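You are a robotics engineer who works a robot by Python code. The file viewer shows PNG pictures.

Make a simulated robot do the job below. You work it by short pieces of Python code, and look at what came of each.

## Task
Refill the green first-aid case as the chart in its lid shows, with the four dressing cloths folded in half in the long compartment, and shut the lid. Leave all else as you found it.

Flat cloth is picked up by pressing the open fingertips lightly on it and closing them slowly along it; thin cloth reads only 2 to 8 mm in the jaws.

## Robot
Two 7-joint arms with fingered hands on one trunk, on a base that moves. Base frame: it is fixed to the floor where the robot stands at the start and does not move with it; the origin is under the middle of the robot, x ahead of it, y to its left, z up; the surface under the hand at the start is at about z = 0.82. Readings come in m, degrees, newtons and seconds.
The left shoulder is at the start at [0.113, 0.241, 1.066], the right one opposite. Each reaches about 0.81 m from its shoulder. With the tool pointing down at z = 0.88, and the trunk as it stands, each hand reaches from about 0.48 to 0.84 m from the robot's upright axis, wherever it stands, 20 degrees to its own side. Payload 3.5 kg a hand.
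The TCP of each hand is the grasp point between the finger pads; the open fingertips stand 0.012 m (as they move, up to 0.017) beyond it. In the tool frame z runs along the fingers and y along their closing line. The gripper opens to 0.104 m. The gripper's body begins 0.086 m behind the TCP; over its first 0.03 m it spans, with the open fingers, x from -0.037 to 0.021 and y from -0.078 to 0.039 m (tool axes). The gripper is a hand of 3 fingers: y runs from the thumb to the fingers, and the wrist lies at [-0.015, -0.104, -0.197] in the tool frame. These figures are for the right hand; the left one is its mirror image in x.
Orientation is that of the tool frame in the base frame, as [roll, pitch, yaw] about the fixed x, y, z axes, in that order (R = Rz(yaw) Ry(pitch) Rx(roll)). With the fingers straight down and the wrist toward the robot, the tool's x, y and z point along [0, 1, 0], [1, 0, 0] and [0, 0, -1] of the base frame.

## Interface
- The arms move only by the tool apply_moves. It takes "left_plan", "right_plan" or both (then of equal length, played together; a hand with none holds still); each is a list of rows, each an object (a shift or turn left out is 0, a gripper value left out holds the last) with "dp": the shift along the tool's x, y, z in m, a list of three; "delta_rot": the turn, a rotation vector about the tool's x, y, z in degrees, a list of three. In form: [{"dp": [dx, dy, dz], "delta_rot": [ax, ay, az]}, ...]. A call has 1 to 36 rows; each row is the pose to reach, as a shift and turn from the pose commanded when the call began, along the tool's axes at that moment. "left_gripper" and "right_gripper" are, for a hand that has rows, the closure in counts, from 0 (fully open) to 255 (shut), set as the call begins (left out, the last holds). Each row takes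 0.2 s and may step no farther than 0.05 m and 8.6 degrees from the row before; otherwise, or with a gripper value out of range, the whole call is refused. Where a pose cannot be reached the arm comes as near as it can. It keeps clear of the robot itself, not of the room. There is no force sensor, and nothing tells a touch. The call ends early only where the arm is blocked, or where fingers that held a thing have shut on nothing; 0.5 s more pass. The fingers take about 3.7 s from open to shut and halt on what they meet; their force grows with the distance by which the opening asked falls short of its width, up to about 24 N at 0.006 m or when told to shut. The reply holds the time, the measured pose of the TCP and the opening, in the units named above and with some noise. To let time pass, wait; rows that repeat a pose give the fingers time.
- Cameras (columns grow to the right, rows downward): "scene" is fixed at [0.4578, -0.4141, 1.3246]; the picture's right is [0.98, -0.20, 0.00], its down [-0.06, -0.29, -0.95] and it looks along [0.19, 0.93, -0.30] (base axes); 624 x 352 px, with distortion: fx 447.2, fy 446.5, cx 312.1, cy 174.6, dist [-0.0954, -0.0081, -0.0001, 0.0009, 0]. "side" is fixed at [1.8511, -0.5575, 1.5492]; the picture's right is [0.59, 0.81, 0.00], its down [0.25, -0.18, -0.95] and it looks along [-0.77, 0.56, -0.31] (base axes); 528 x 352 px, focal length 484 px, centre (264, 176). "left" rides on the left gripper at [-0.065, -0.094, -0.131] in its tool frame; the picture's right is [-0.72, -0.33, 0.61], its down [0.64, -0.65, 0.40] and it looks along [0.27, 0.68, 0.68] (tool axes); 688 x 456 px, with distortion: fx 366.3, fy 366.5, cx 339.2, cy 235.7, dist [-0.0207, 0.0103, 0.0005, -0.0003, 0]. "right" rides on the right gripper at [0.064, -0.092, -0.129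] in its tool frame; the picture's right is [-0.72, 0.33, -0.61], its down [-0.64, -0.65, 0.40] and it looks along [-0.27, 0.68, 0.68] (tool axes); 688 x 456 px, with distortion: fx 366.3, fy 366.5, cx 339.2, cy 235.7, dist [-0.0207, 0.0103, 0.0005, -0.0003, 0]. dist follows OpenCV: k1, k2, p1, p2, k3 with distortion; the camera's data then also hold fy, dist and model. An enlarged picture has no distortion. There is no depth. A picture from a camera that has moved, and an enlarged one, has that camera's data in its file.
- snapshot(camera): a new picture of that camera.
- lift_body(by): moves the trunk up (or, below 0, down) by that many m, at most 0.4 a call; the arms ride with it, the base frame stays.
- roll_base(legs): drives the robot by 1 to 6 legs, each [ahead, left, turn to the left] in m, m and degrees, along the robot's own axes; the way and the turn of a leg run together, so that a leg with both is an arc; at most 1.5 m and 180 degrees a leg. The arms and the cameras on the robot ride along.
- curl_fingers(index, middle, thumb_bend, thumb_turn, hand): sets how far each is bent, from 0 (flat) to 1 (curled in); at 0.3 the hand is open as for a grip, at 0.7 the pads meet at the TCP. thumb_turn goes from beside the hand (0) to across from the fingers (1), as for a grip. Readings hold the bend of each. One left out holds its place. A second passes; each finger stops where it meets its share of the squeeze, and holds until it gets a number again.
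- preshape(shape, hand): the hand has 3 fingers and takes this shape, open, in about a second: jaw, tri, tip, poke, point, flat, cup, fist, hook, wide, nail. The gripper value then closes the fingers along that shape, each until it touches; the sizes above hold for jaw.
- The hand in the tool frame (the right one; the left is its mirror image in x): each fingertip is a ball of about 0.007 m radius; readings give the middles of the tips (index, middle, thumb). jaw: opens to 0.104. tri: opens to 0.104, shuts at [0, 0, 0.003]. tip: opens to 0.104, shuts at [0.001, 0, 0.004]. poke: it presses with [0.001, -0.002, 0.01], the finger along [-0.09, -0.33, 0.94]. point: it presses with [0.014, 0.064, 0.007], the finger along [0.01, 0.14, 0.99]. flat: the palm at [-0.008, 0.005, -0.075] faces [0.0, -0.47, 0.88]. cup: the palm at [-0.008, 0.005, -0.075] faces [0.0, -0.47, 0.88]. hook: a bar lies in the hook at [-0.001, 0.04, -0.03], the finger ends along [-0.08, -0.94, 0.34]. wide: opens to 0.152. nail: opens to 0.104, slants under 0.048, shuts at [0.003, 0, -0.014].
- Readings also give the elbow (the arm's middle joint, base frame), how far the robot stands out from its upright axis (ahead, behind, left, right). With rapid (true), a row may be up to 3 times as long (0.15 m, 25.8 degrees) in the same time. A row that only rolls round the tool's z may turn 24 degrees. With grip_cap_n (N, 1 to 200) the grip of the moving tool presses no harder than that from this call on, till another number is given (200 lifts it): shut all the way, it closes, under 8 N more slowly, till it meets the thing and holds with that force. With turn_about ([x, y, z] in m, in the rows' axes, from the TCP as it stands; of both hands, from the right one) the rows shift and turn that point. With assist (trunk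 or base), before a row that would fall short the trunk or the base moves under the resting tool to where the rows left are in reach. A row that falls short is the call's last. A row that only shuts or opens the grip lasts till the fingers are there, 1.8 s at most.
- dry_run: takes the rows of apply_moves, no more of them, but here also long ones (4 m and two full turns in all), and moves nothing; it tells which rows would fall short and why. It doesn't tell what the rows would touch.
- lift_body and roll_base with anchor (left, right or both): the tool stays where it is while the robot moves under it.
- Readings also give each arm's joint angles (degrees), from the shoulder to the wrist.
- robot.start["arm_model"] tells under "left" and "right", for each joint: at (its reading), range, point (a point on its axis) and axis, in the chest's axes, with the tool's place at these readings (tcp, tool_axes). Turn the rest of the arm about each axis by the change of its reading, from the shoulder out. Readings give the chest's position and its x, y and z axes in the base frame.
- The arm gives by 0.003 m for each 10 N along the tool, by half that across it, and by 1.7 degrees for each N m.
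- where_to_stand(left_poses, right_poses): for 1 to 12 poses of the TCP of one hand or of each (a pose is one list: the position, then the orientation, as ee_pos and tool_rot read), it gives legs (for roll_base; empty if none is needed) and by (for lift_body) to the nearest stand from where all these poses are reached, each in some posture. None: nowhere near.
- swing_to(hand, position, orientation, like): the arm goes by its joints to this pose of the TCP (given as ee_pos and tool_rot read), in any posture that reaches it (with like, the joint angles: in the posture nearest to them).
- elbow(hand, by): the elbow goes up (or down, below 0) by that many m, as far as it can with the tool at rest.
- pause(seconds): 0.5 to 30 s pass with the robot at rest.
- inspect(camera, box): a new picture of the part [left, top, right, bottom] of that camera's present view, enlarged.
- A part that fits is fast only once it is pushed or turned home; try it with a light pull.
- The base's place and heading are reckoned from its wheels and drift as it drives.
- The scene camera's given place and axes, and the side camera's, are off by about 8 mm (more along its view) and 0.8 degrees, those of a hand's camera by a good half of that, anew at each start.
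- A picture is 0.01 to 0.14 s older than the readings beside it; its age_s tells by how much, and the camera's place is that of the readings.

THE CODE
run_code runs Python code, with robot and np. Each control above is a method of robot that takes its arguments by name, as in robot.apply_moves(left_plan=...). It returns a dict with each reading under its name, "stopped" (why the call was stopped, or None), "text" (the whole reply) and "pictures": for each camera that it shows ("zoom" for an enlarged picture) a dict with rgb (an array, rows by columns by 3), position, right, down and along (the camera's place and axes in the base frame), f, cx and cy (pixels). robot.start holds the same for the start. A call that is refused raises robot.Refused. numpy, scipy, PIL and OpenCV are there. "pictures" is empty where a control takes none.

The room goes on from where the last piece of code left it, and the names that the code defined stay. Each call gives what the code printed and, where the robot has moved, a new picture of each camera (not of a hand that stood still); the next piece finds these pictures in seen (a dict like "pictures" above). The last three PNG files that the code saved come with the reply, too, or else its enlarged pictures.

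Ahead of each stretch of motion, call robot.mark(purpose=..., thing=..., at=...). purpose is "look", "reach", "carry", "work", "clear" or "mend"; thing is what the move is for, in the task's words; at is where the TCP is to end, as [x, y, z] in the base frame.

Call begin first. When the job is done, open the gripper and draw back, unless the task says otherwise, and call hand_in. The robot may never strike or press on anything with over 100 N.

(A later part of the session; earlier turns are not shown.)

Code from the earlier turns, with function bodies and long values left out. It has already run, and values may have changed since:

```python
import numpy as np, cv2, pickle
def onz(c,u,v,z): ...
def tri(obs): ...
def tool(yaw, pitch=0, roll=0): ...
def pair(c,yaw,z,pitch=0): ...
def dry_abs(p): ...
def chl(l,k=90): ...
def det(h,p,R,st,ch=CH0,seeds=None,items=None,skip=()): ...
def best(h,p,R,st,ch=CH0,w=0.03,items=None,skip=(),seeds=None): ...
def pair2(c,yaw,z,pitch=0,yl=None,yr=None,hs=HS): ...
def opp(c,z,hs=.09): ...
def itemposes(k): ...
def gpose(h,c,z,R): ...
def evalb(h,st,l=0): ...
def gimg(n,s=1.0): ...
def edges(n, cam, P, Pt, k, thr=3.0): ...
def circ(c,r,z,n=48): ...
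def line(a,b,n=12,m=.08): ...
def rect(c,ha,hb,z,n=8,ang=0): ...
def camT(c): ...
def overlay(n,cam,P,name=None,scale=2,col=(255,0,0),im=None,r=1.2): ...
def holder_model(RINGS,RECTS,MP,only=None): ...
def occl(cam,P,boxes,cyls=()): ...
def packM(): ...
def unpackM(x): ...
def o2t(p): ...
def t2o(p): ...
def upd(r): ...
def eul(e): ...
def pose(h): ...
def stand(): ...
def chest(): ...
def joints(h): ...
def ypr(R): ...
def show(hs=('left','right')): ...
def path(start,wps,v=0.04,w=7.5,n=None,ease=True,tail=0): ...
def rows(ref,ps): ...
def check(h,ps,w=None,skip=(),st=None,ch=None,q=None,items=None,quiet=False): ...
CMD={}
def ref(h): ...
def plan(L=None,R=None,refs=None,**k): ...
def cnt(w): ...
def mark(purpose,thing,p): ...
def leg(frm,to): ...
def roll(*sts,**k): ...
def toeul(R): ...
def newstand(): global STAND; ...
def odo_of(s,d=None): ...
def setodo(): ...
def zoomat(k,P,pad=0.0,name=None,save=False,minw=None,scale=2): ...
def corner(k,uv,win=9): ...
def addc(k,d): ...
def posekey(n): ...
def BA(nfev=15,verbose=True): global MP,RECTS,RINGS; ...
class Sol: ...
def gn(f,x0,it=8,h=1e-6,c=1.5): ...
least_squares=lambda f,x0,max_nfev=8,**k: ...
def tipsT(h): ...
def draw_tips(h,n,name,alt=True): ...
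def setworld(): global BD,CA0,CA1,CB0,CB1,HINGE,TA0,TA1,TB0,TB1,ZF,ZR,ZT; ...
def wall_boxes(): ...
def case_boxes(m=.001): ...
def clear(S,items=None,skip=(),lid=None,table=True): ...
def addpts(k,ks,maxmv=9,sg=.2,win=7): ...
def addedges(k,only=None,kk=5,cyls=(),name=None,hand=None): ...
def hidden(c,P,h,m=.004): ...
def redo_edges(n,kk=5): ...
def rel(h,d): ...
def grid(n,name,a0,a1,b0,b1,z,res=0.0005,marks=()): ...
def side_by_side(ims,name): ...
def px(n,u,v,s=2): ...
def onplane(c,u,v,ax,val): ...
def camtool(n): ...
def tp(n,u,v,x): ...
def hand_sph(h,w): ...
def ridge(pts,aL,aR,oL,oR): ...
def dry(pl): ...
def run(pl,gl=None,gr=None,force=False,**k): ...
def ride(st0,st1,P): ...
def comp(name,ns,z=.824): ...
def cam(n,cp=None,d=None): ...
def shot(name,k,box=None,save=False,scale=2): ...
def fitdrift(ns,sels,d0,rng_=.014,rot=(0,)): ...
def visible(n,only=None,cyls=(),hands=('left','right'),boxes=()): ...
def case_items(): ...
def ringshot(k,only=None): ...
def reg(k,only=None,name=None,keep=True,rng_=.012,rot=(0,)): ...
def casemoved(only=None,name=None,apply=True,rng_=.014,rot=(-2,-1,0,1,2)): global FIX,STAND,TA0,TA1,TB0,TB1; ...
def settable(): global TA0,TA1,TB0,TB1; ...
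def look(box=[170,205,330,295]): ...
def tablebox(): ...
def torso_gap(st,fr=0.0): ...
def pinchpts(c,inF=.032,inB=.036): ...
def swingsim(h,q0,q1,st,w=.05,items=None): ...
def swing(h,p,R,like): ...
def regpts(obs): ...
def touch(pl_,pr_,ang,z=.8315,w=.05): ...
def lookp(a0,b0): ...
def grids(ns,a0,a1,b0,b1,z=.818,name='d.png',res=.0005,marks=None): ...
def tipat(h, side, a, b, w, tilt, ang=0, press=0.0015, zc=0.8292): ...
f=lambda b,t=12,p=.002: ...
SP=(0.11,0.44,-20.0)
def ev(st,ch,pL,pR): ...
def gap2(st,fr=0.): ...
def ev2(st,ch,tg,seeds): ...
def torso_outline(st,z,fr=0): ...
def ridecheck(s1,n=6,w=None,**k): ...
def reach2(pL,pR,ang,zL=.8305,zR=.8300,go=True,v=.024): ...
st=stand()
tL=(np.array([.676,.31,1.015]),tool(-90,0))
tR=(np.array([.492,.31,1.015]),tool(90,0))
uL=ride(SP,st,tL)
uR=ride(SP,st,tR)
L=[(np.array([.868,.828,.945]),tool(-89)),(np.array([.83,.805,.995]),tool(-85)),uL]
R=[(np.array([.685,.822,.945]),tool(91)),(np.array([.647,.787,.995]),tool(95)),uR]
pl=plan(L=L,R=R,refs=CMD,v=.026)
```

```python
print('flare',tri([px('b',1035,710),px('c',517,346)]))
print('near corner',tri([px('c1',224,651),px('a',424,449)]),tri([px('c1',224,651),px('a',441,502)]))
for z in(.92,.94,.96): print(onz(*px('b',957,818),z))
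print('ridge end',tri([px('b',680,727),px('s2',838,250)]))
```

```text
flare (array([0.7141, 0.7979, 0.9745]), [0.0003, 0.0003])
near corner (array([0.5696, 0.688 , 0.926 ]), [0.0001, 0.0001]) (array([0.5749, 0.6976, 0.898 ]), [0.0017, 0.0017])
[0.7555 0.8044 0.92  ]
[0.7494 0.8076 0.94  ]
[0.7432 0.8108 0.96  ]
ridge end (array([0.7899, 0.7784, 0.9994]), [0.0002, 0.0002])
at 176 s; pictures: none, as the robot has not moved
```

```python
mark('mend','yellow dressing cloth',np.array([.75,.84,.835]))
pL,RL=CMD['left']; pR,RR=CMD['right']; nv=np.array([-.2,.98,0])
def at(p,s,z): q=p+s*nv; q[2]=z; return q
S=[(0,.945,.945),(.02,.92,.922),(.06,.897,.90),(.083,.875,.885),(.086,.855,.875),(.084,.836,.868)]
pl=plan(L=[(at(pL,s,z),RL) for s,z,_ in S],R=[(at(pR,s*.85,z),RR) for s,_,z in S],refs=CMD,v=.018)
for h in pl: check(h,pl[h][1],w=0,skip=('table',))
run(pl); show()
shot('b','left',None,True); zoomat('side',np.r_[tipsT('left')+[.05,.08,0],tipsT('right')-[.03,.1,.03]],5,'s2',True); zoomat('scene',np.r_[tipsT('left'),tipsT('right')-[0,0,.03]],25,'a',True)
```

```text
left: n=14 ikerr=0.0000 margin=(37, 0) hand=(0.3426, 'lid', 3) arm=(0.454, 'lid', 3) self=(0.062, 0) qend=[ 86.  48. -70. 101.  92. -63. -22.]
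  right: n=14 ikerr=0.0000 margin=(34, 5) hand=(0.2533, 'lid', 4) arm=(0.1161, 'case', 13) self=(0.042, 11) qend=[ 98.  16. -83. 108.  98. -62. -21.]
  dry: every row is in reach
  left at [0.7494 0.8378 0.8354] [-78.44  -0.    -0.1 ] err mm [ 0.5 -0.8 -0.6] w 0.008
  right at [0.572  0.7887 0.8648] [101.56  -0.3    0.2 ] err mm [ 0.9 -0.6 -3.2] w 0.0
t 179.4 stand [ 0.1851  0.7702 -8.4389] chest [0.0937 0.0013 1.0707]
  left [0.7494 0.8378 0.8354] [-78.44  -0.    -0.1 ] w 0.008 q [87.2, 48.1, -71.9, 100.6, 92.6, -62.1, -22.5] tips [[-0.0034, 0.0158, 0.0032], [0.0114, 0.0056, 0.0016], [-0.0046, 0.0023, -0.001]]
  right [0.572  0.7887 0.8648] [101.56  -0.3    0.2 ] w 0.0 q [100.3, 15.9, -85.5, 108.0, 99.2, -59.8, -21.3] tips [[0.0044, 0.0034, 0.0038], [-0.0095, 0.0021, 0.0051], [-0.0003, -0.009, 0.0034]]
at 180 s; pictures: scene, right, left, side, b.png, s2.png, a.png
```

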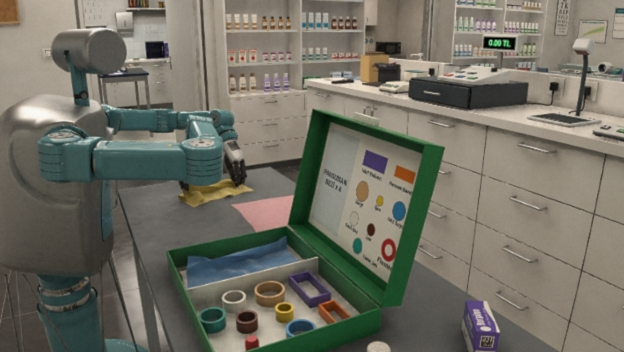

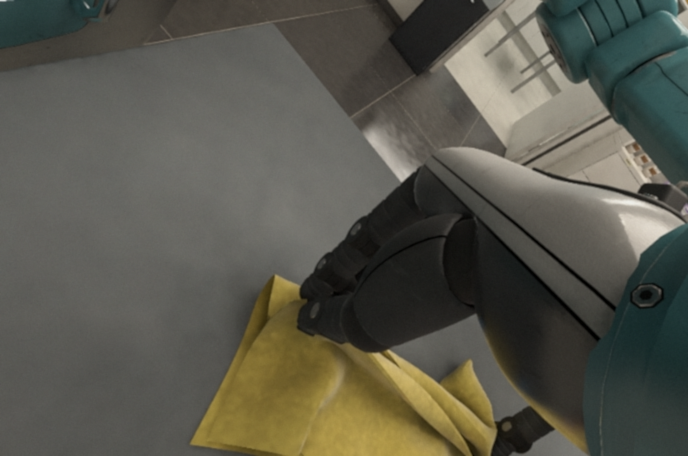

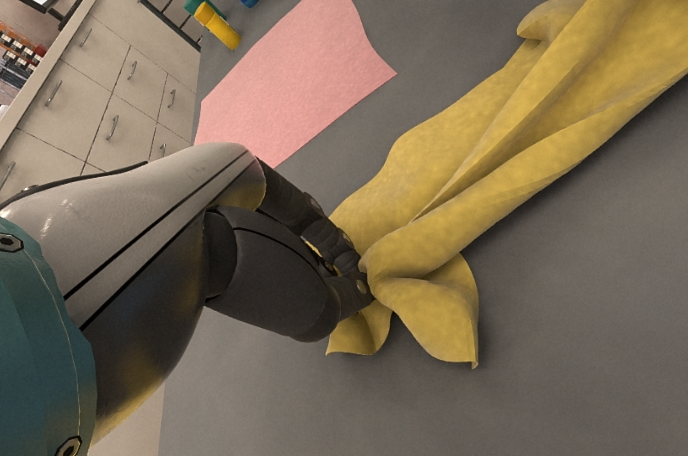

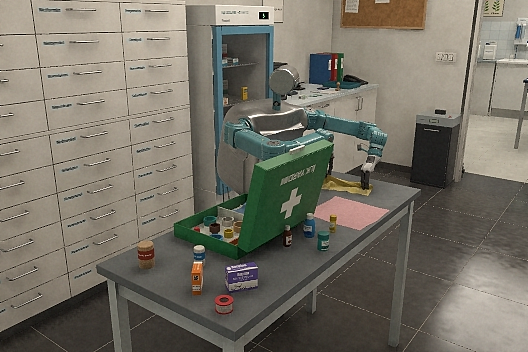

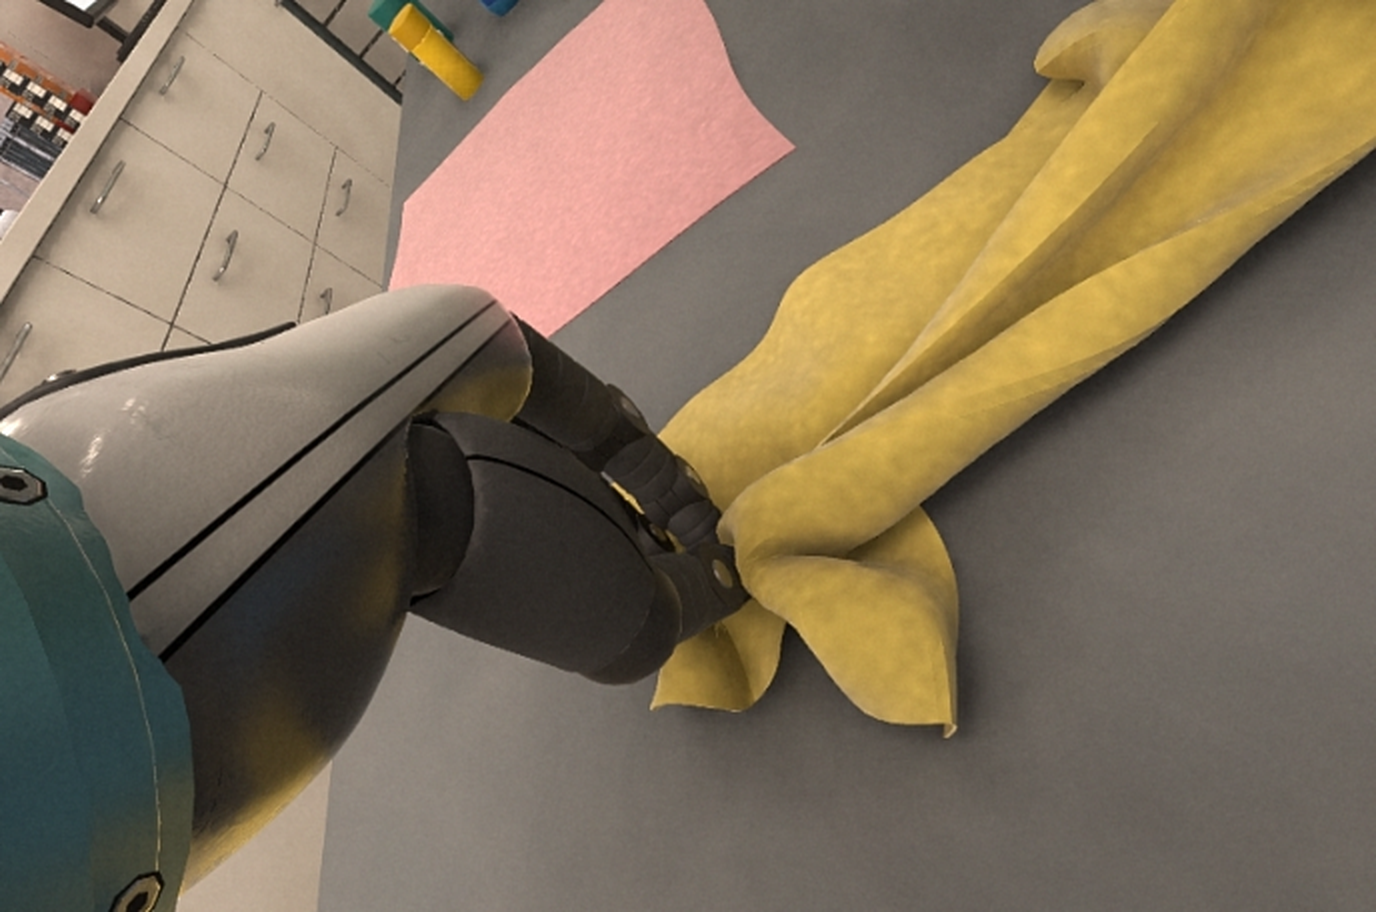

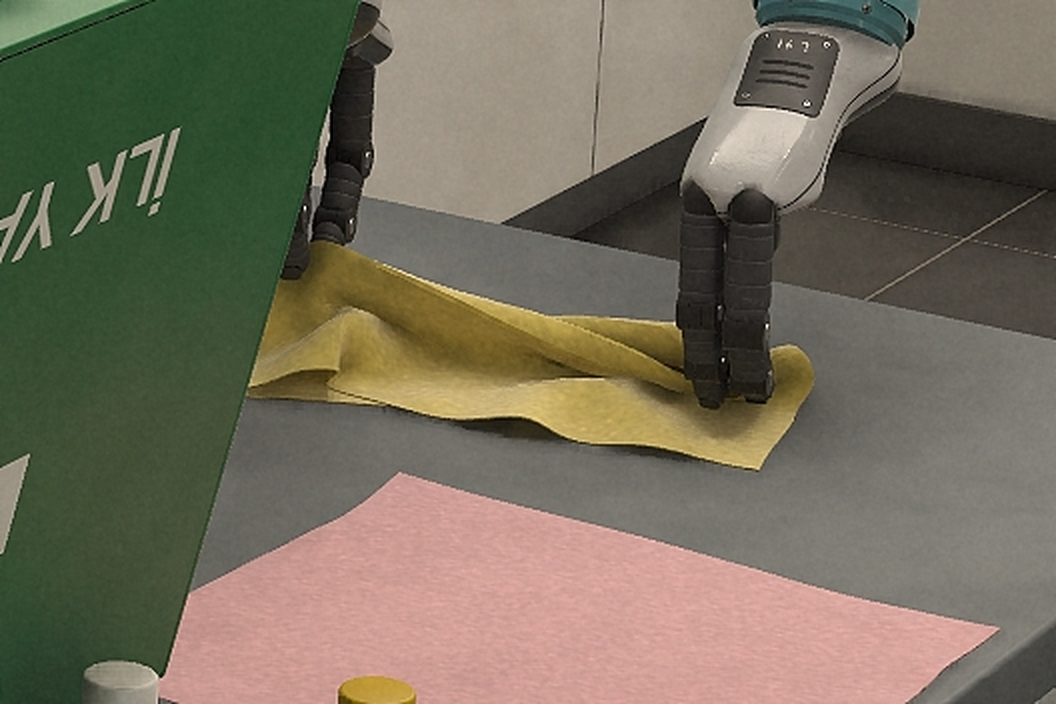

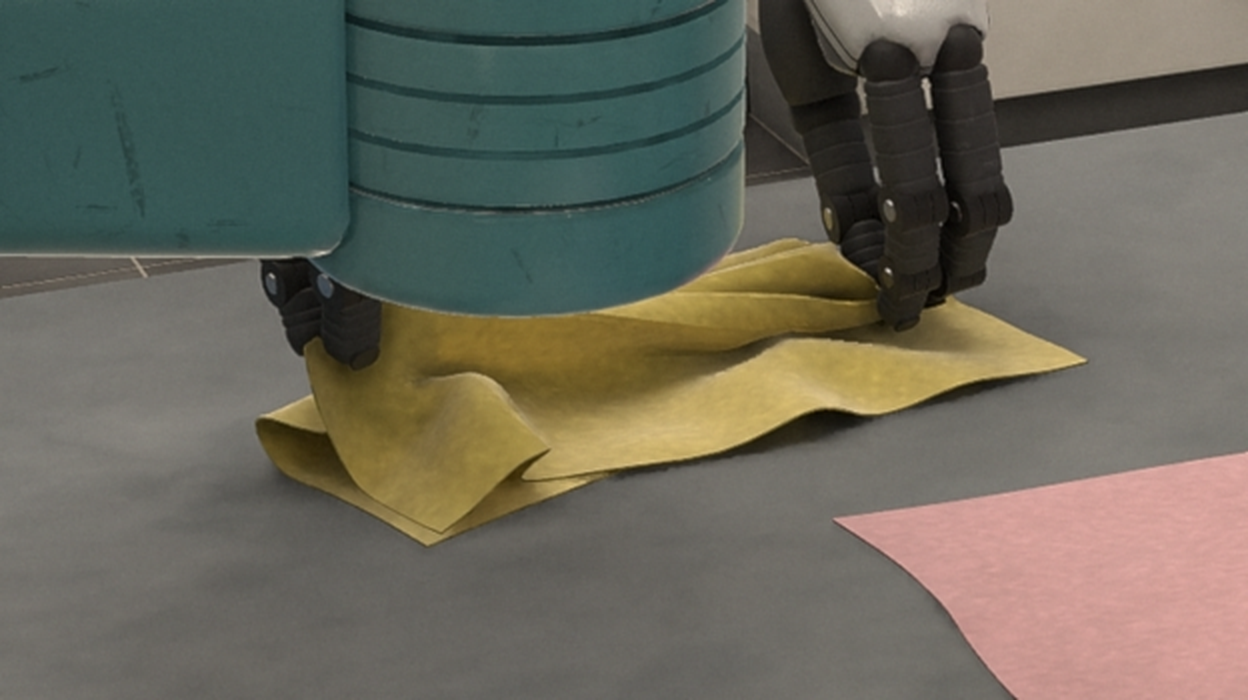

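```python
pl=plan(L=[rel('left',[0,0,.008]),rel('left',[.006,0,.028])],refs=CMD,n=7); run(pl,cnt(.045)); show()
shot('b','left',None,True); zoomat('side',np.r_[tipsT('left')+[.05,.08,0],tipsT('left')-[.1,.1,.03]],5,'s2',True); shot('c','right',[330,300,566,456],True)
```

```text
dry: every row is in reach
  left at [0.7554 0.8377 0.8632] [-78.34  -0.1   -0.1 ] err mm [ 0.5 -0.8 -0.8] w 0.0437
t 181.6 stand [ 0.1851  0.7702 -8.4389] chest [0.0936 0.0013 1.0707]
  left [0.7554 0.8377 0.8632] [-78.34  -0.1   -0.1 ] w 0.0437 q [90.0, 47.2, -70.2, 99.2, 94.6, -65.5, -22.1] tips [[-0.0065, 0.0298, 0.004], [0.0111, 0.0287, 0.0042], [-0.0002, -0.0312, 0.0027]]
  right [0.5717 0.7886 0.8653] [101.56  -0.3    0.1 ] w 0.0 q [100.3, 15.9, -85.4, 108.1, 99.3, -59.9, -21.2] tips [[0.0044, 0.0034, 0.0038], [-0.0095, 0.0021, 0.0051], [-0.0001, -0.0089, 0.0032]]
at 182 s; pictures: scene, left, side, b.png, s2.png, c.png
```

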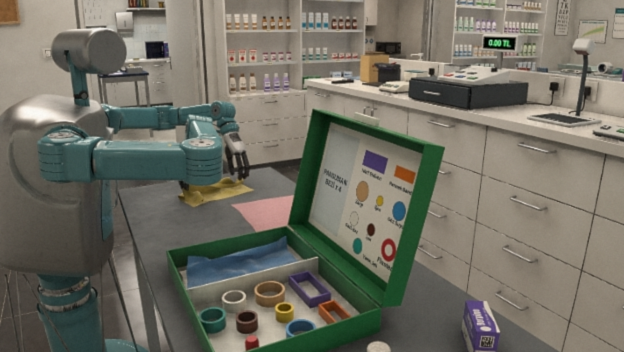

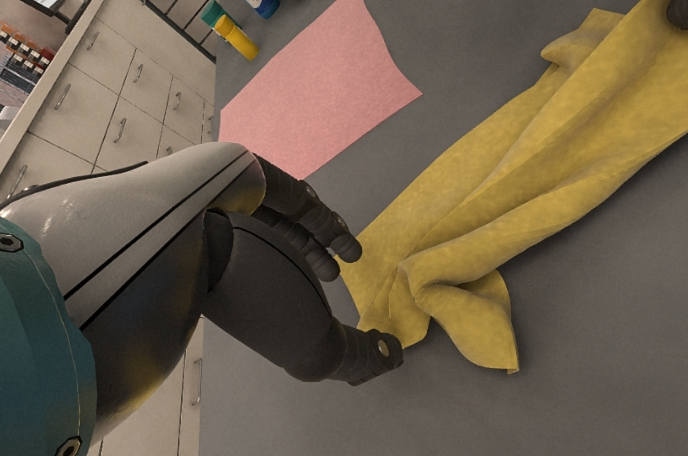

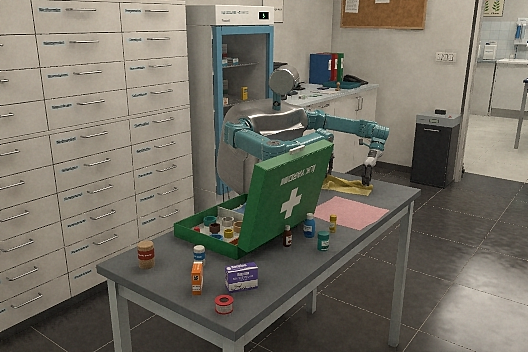

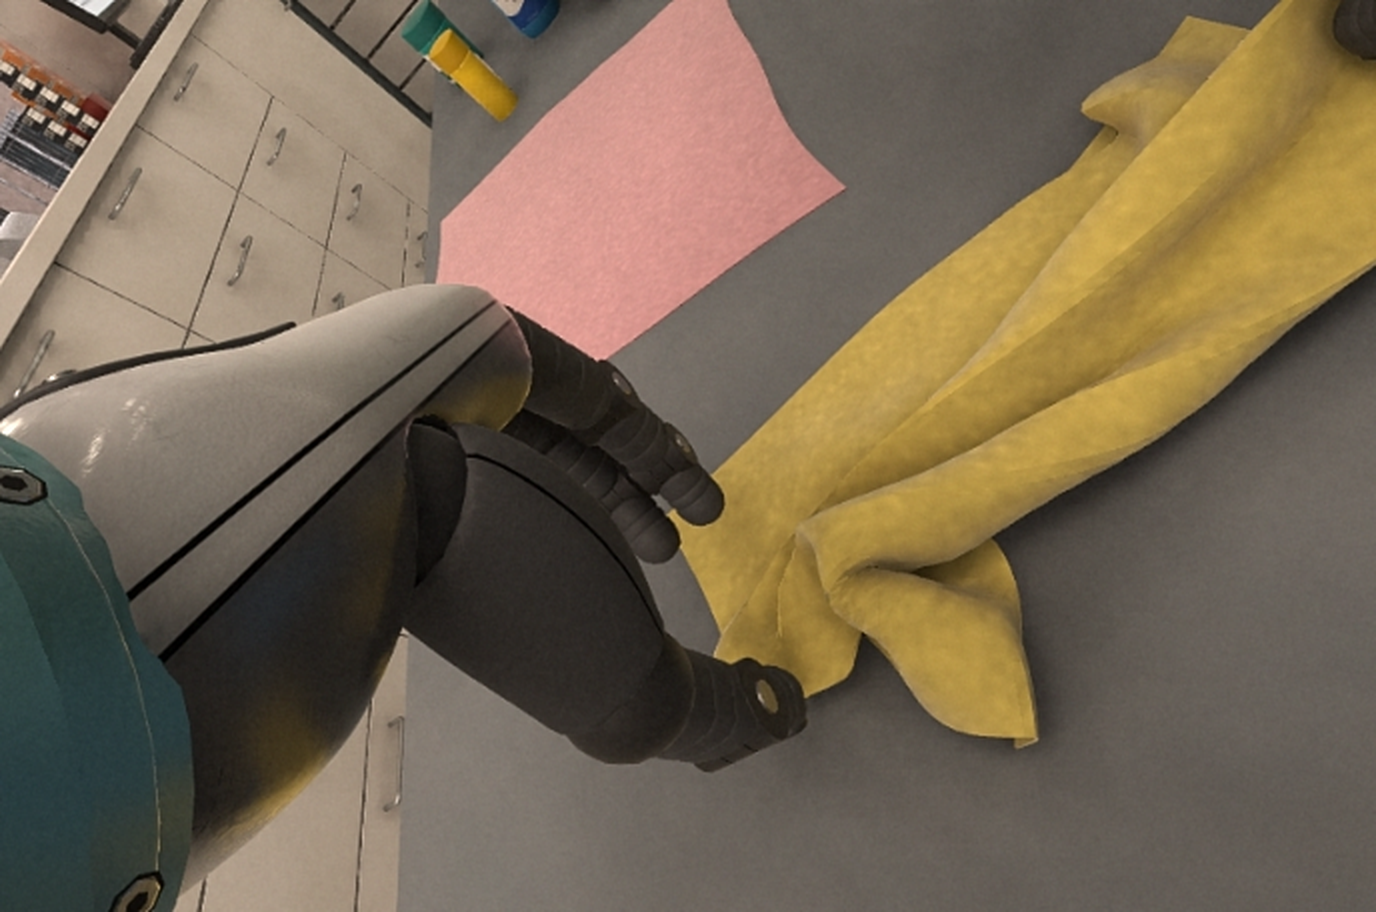

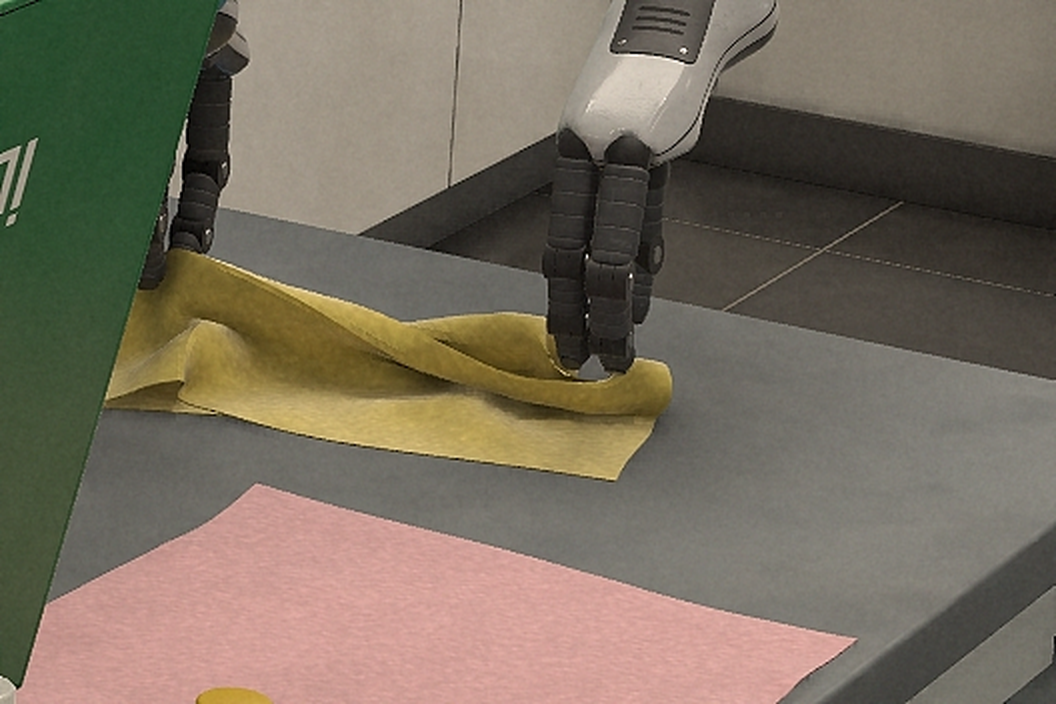

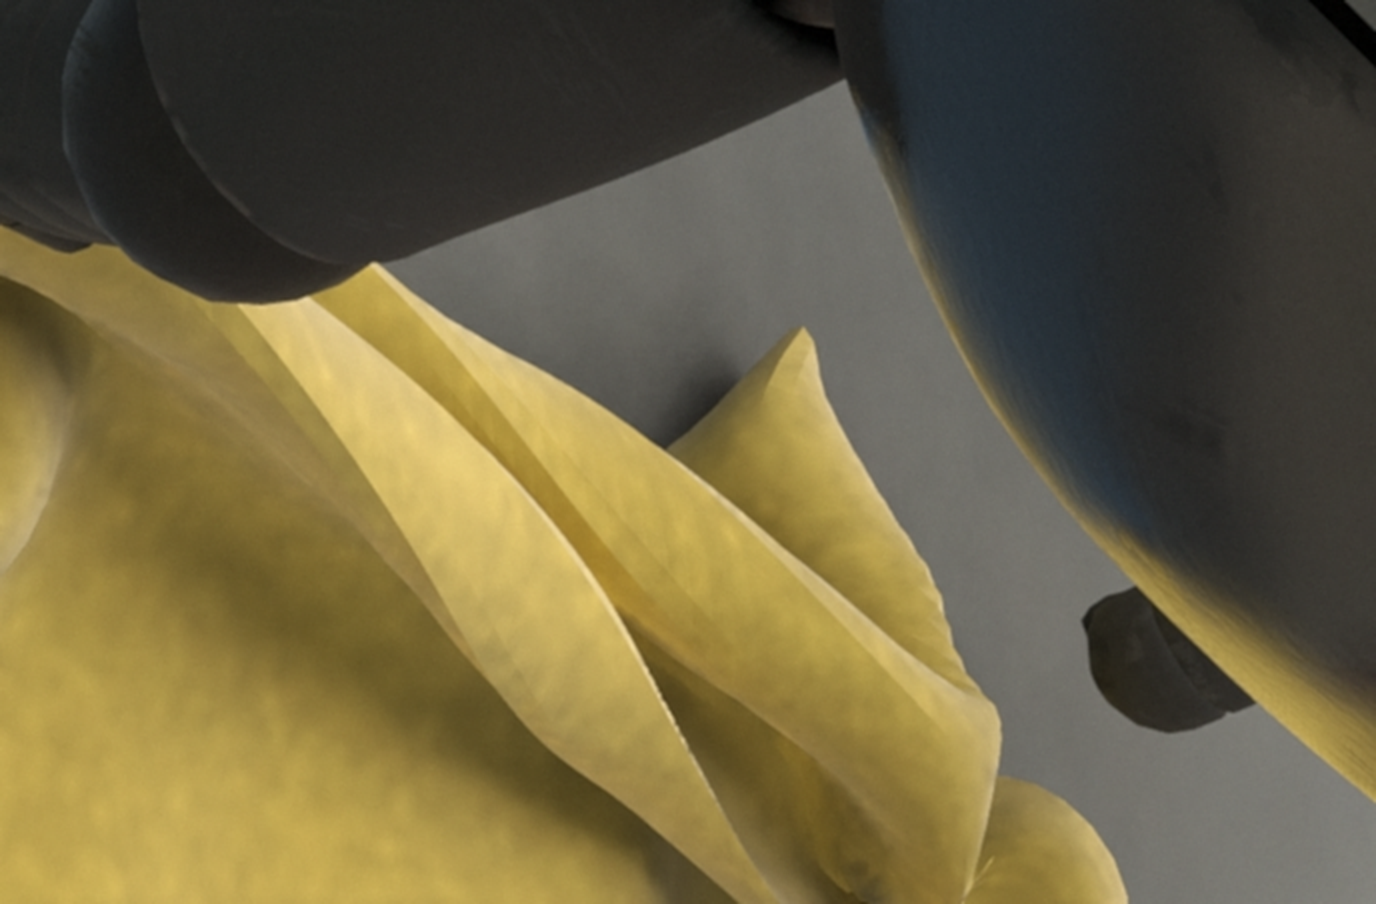

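```python
shot('b','left',[310,220,550,400],True); zoomat('side',np.array([[.77,.83,.83]]),0,'s2',True,minw=42); zoomat('scene',np.array([[.76,.83,.83]]),0,'a',True,minw=50)
```

```text
at 182 s; pictures: b.png, s2.png, a.png
```

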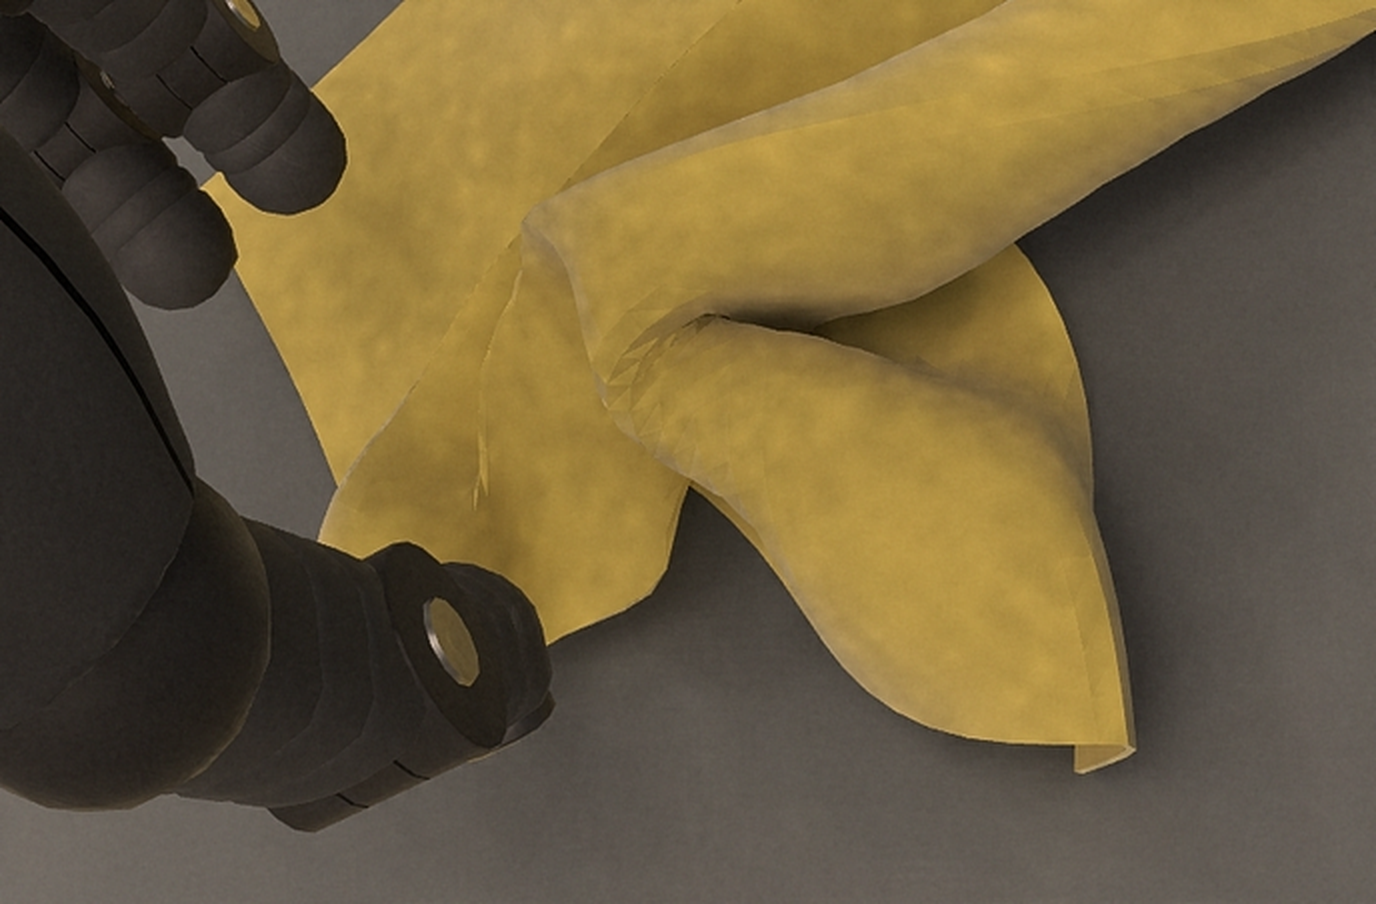

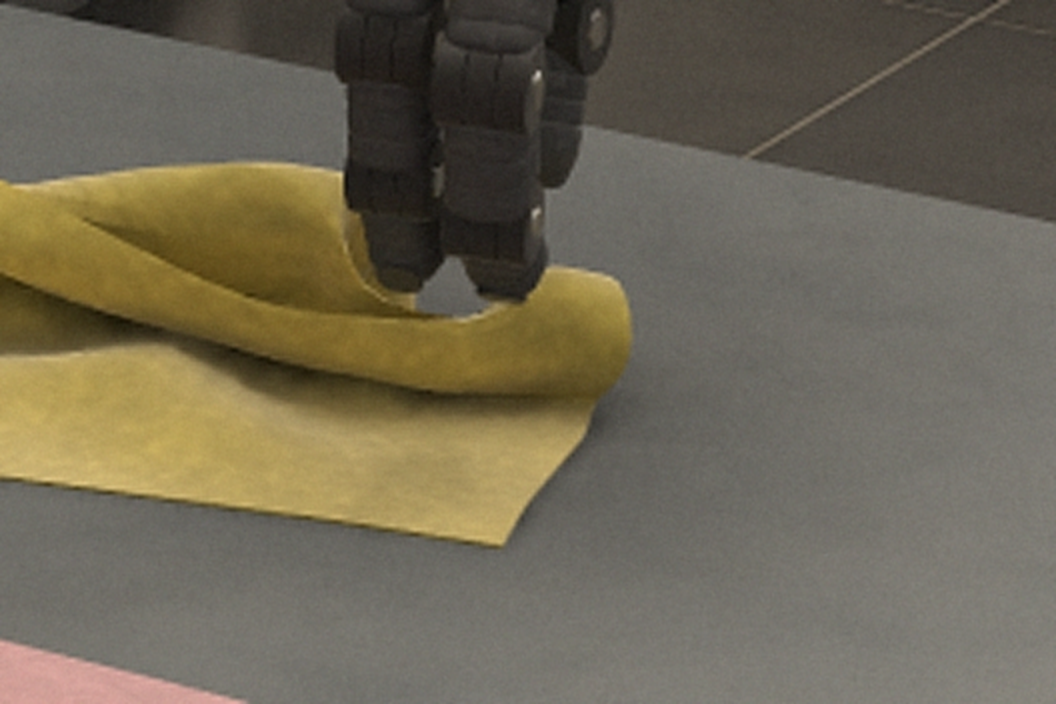

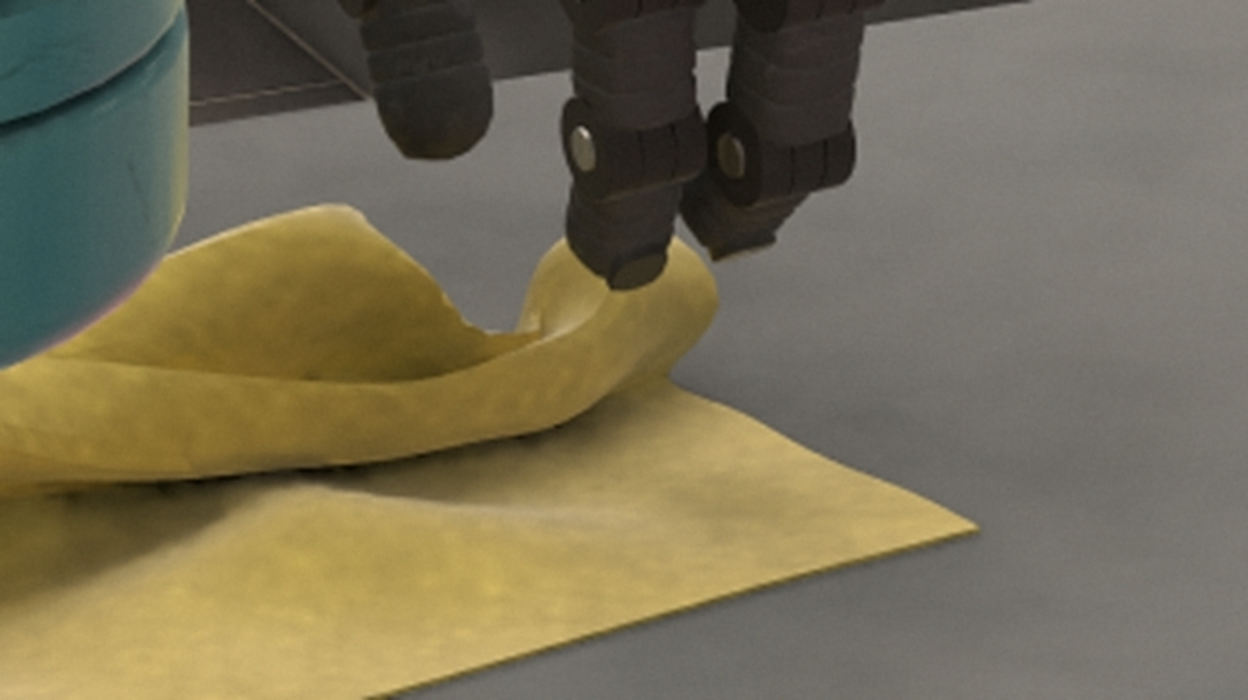

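```python
print('corner',tri([px('s2',503,546),px('a',979,528)]),onz(*px('b',203,186),.819))
print('loop top',tri([px('s2',618,282),px('a',690,245)]),'loop right',tri([px('s2',633,335),px('a',717,295)]))
print('right foot',tri([px('s2',590,425),px('a',700,395)]))
for nm,uv,z in(('left foot',(655,590),.822),('notch',(690,485),.82),('flare',(860,690),.83),('2nd ridge end',(600,380),.845),('crest',(322,530),.84),('crest2',(450,325),.835)): print(nm,onz(*px('b',*uv),z))
print('2nd ridge', tri([px('b',530,215),px('a',345,210)]),tri([px('b',605,385),px('a',345,210)]))
grids(['b'],.68,.82,.74,.92,z=.835,name='e.png',res=.0002)
```

```text
corner (array([0.7914, 0.776 , 0.8169]), [0.0001, 0.0001]) [0.7886 0.7754 0.819 ]
loop top (array([0.7767, 0.8473, 0.84  ]), [0.0019, 0.0019]) loop right (array([0.7803, 0.8474, 0.8315]), [0.0013, 0.0013])
right foot (array([0.7759, 0.8427, 0.8171]), [0.0007, 0.0007])
left foot [0.7422 0.8564 0.822 ]
notch [0.7354 0.8468 0.82  ]
flare [0.7235 0.8755 0.83  ]
2nd ridge end [0.7318 0.844  0.845 ]
crest [0.7693 0.8424 0.84  ]
crest2 [0.7502 0.8245 0.835 ]
2nd ridge (array([0.7265, 0.8317, 0.8563]), [0.0022, 0.0022]) (array([0.7293, 0.8475, 0.8503]), [0.0002, 0.0002])
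at 182 s; pictures: e.png
```

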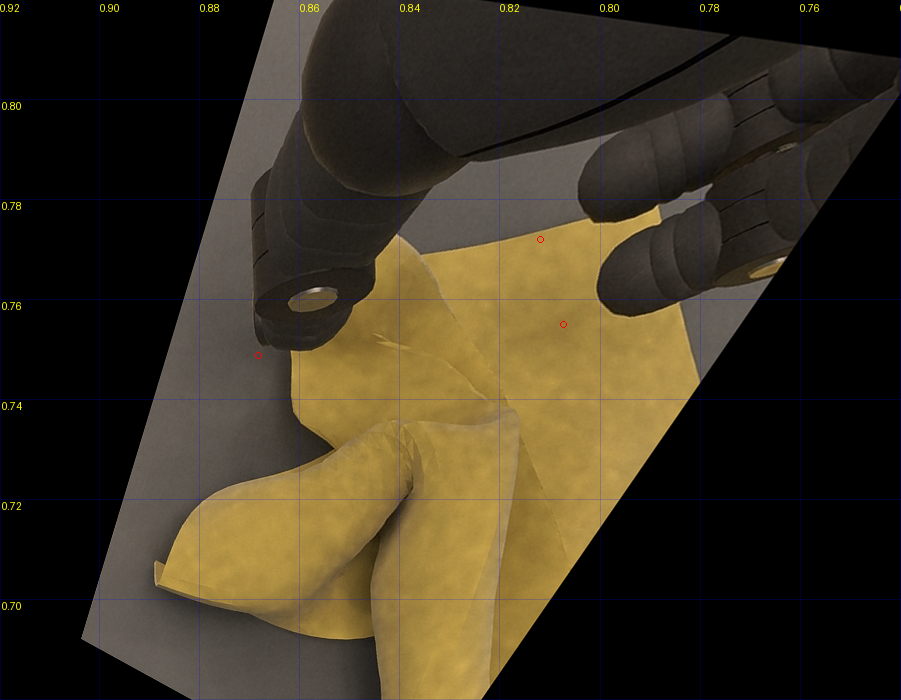

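```python
RL=tool(-66,0)
pl=plan(L=[(np.array([.755,.843,.852]),RL),(np.array([.755,.843,.8335]),RL)],refs=CMD,v=.012); check('left',pl['left'][1],w=.044,skip=('table',)); run(pl)
shot('b0','left',[280,200,520,380],True)
pl=plan(L=[CMD['left']],refs=CMD,n=10,ease=False); run(pl,255,grip_cap_n=10); show()
shot('b','left',[280,200,520,380],True); zoomat('side',np.array([[.77,.83,.83]]),0,'s2',True,minw=42)
```

```text
left: n=5 ikerr=0.0000 margin=(38, 2) hand=(0.4235, 'lid', 0) arm=(0.5365, 'lid', 0) self=(0.088, 0) qend=[ 87.  50. -73. 105.  83. -59.  -6.]
  dry: every row is in reach
  left at [0.7558 0.8422 0.8327] [-65.94  -0.1   -0.1 ] err mm [ 0.8 -0.8 -0.8] w 0.0437
  dry: every row is in reach
  left at [0.7557 0.842  0.8339] [-66.04  -0.1   -0.1 ] err mm [ 0.7 -1.   0.4] w 0.0
t 186.9 stand [ 0.1851  0.7702 -8.4389] chest [0.0931 0.0012 1.0716]
  left [0.7557 0.842  0.8339] [-66.04  -0.1   -0.1 ] w 0.0 q [87.8, 50.1, -74.0, 104.8, 83.4, -58.6, -5.5] tips [[-0.0075, 0.0043, 0.0054], [0.0117, 0.0045, 0.0052], [-0.0012, -0.01, 0.005]]
  right [0.5712 0.7885 0.8655] [101.66  -0.3    0.1 ] w 0.0 q [100.2, 15.9, -85.5, 108.1, 99.2, -59.8, -21.3] tips [[0.0044, 0.0034, 0.0038], [-0.0095, 0.0021, 0.0051], [-0.0001, -0.0089, 0.0032]]
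at 187 s; pictures: scene, left, side, b0.png, b.png, s2.png
```

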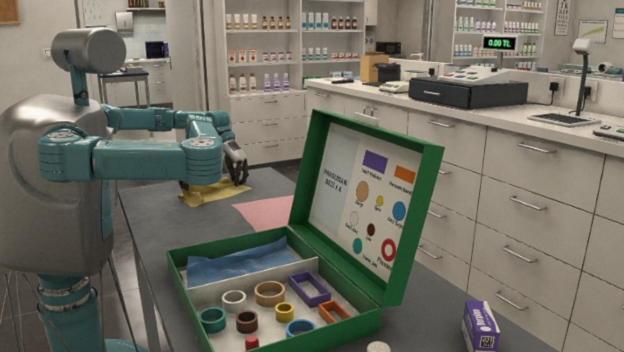

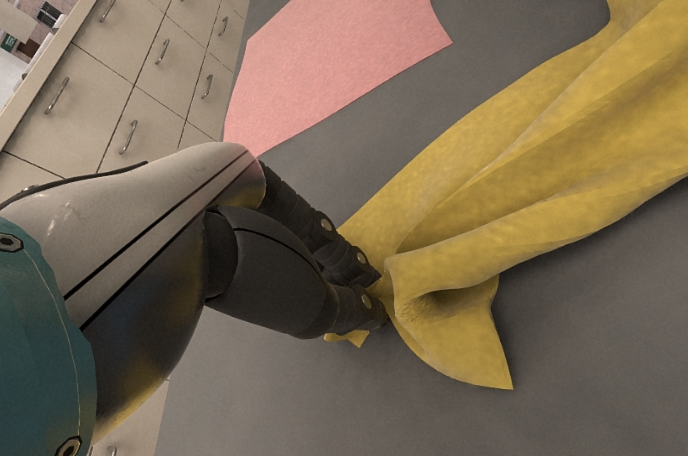

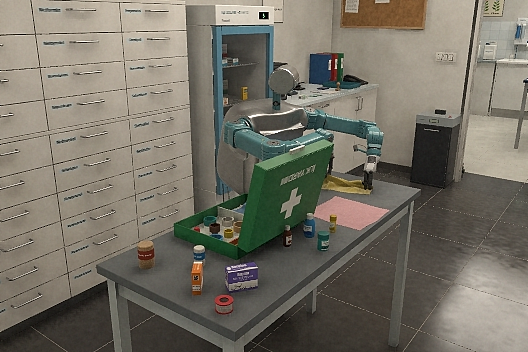

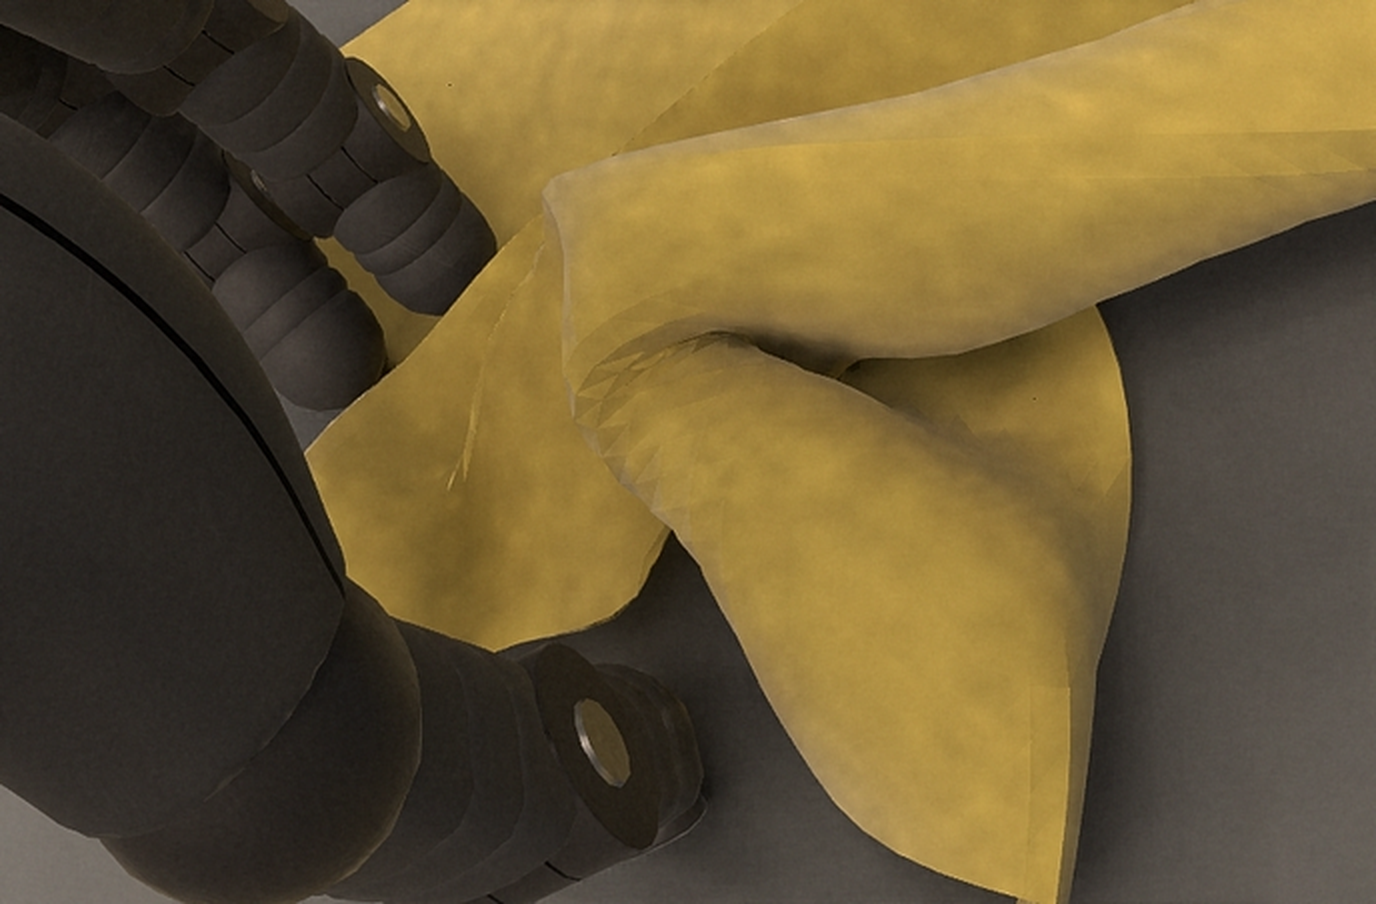

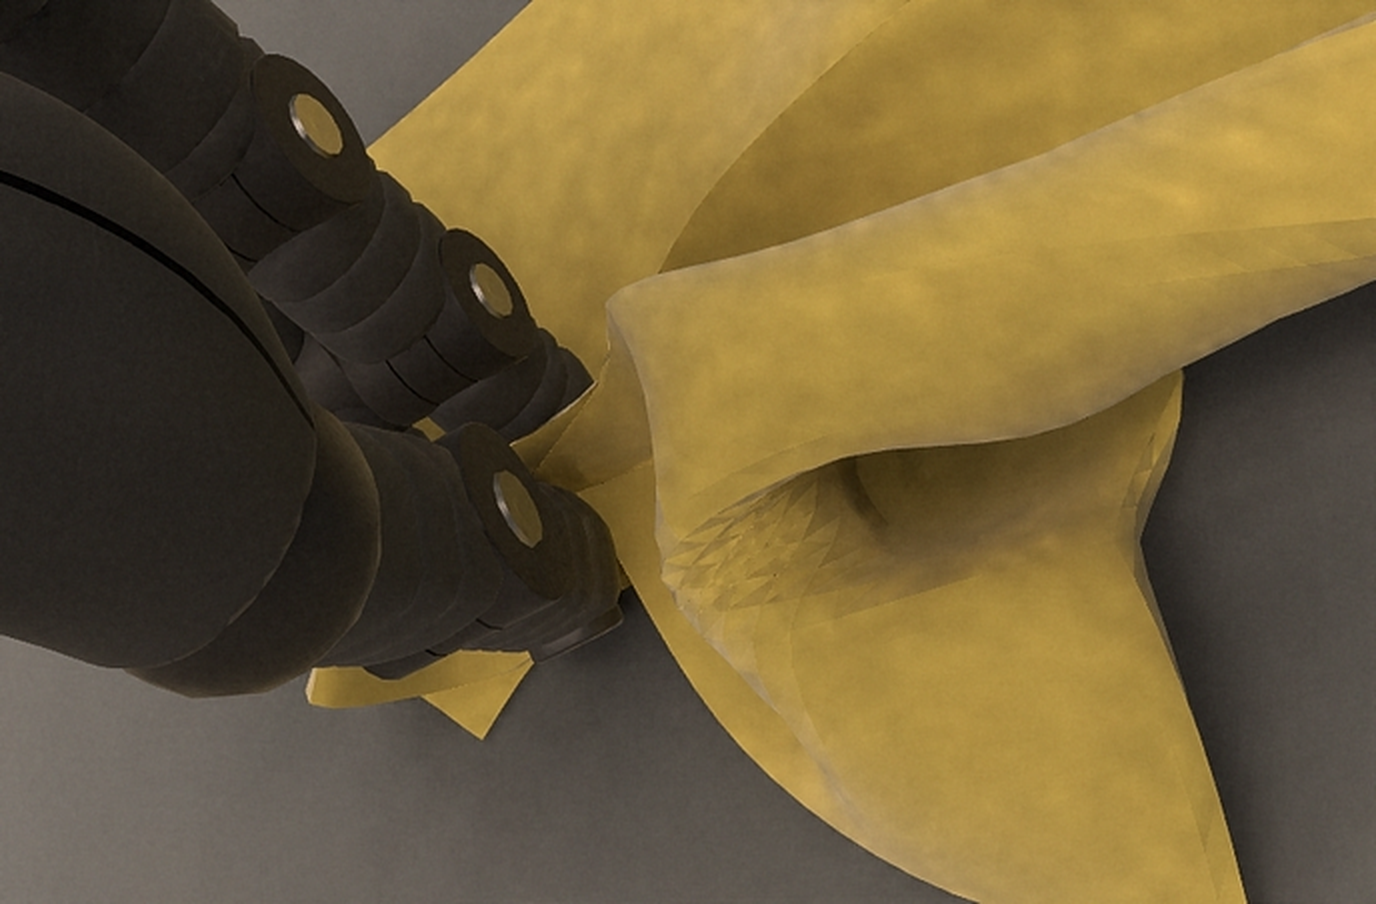

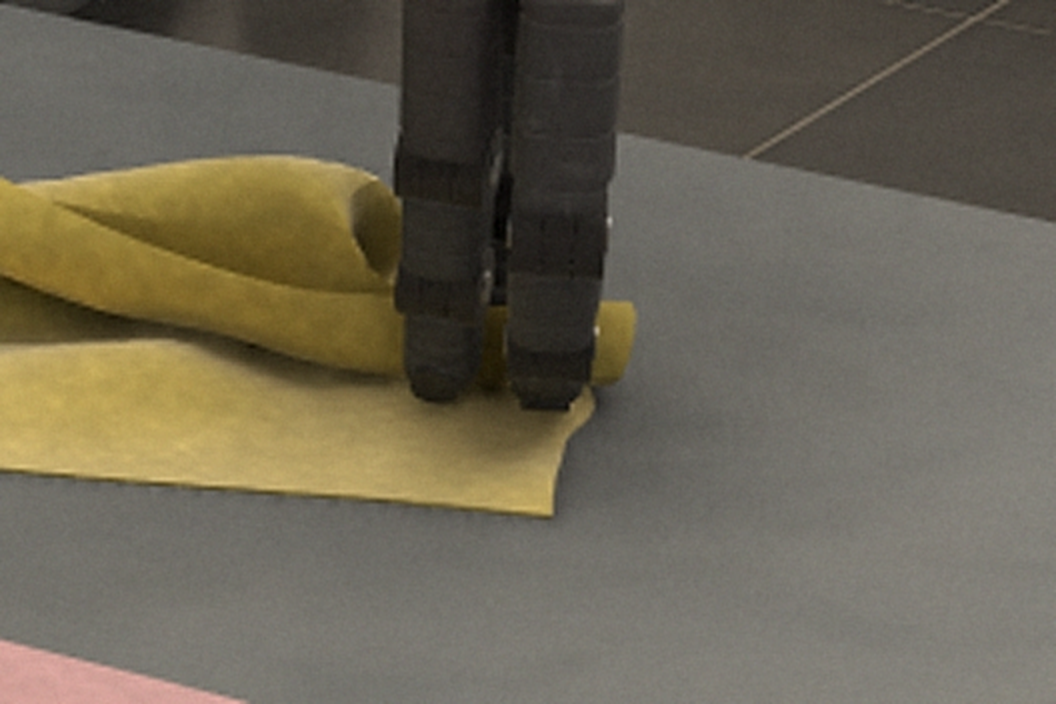

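```python
mark('carry','yellow dressing cloth',np.array([.6,.74,1.01]))
pl=plan(L=[(np.array([.756,.840,.86]),tool(-70)),(np.array([.762,.826,.91]),tool(-77))],R=[(np.array([.571,.789,.882]),tool(101.6)),(np.array([.572,.785,.912]),tool(101.6))],refs=CMD,v=.014)
run(pl); show(); 
shot('b','left',None,True); zoomat('side',np.r_[tipsT('left')+[.05,.08,0],tipsT('right')-[.03,.1,.08]],5,'s2',True)
```

```text
dry: every row is in reach
  left at [0.7627 0.825  0.9089] [-76.84  -0.2    0.  ] err mm [ 0.7 -1.  -1.1] w 0.0
  right at [0.5723 0.7845 0.9097] [101.56  -0.3    0.1 ] err mm [ 0.3 -0.5 -2.3] w 0.0
t 189.0 stand [ 0.1851  0.7702 -8.4389] chest [0.0932 0.0013 1.0715]
  left [0.7627 0.825  0.9089] [-76.84  -0.2    0.  ] w 0.0 q [95.3, 44.1, -68.8, 96.9, 95.7, -69.9, -18.1] tips [[-0.0075, 0.0043, 0.0054], [0.0112, 0.0041, 0.0047], [0.0006, -0.01, 0.0047]]
  right [0.5723 0.7845 0.9097] [101.56  -0.3    0.1 ] w 0.0 q [103.9, 16.2, -80.9, 107.8, 103.9, -64.0, -20.4] tips [[0.0044, 0.0034, 0.0038], [-0.0095, 0.0021, 0.0051], [-0.0001, -0.0089, 0.0032]]
at 190 s; pictures: scene, right, left, side, b.png, s2.png
```

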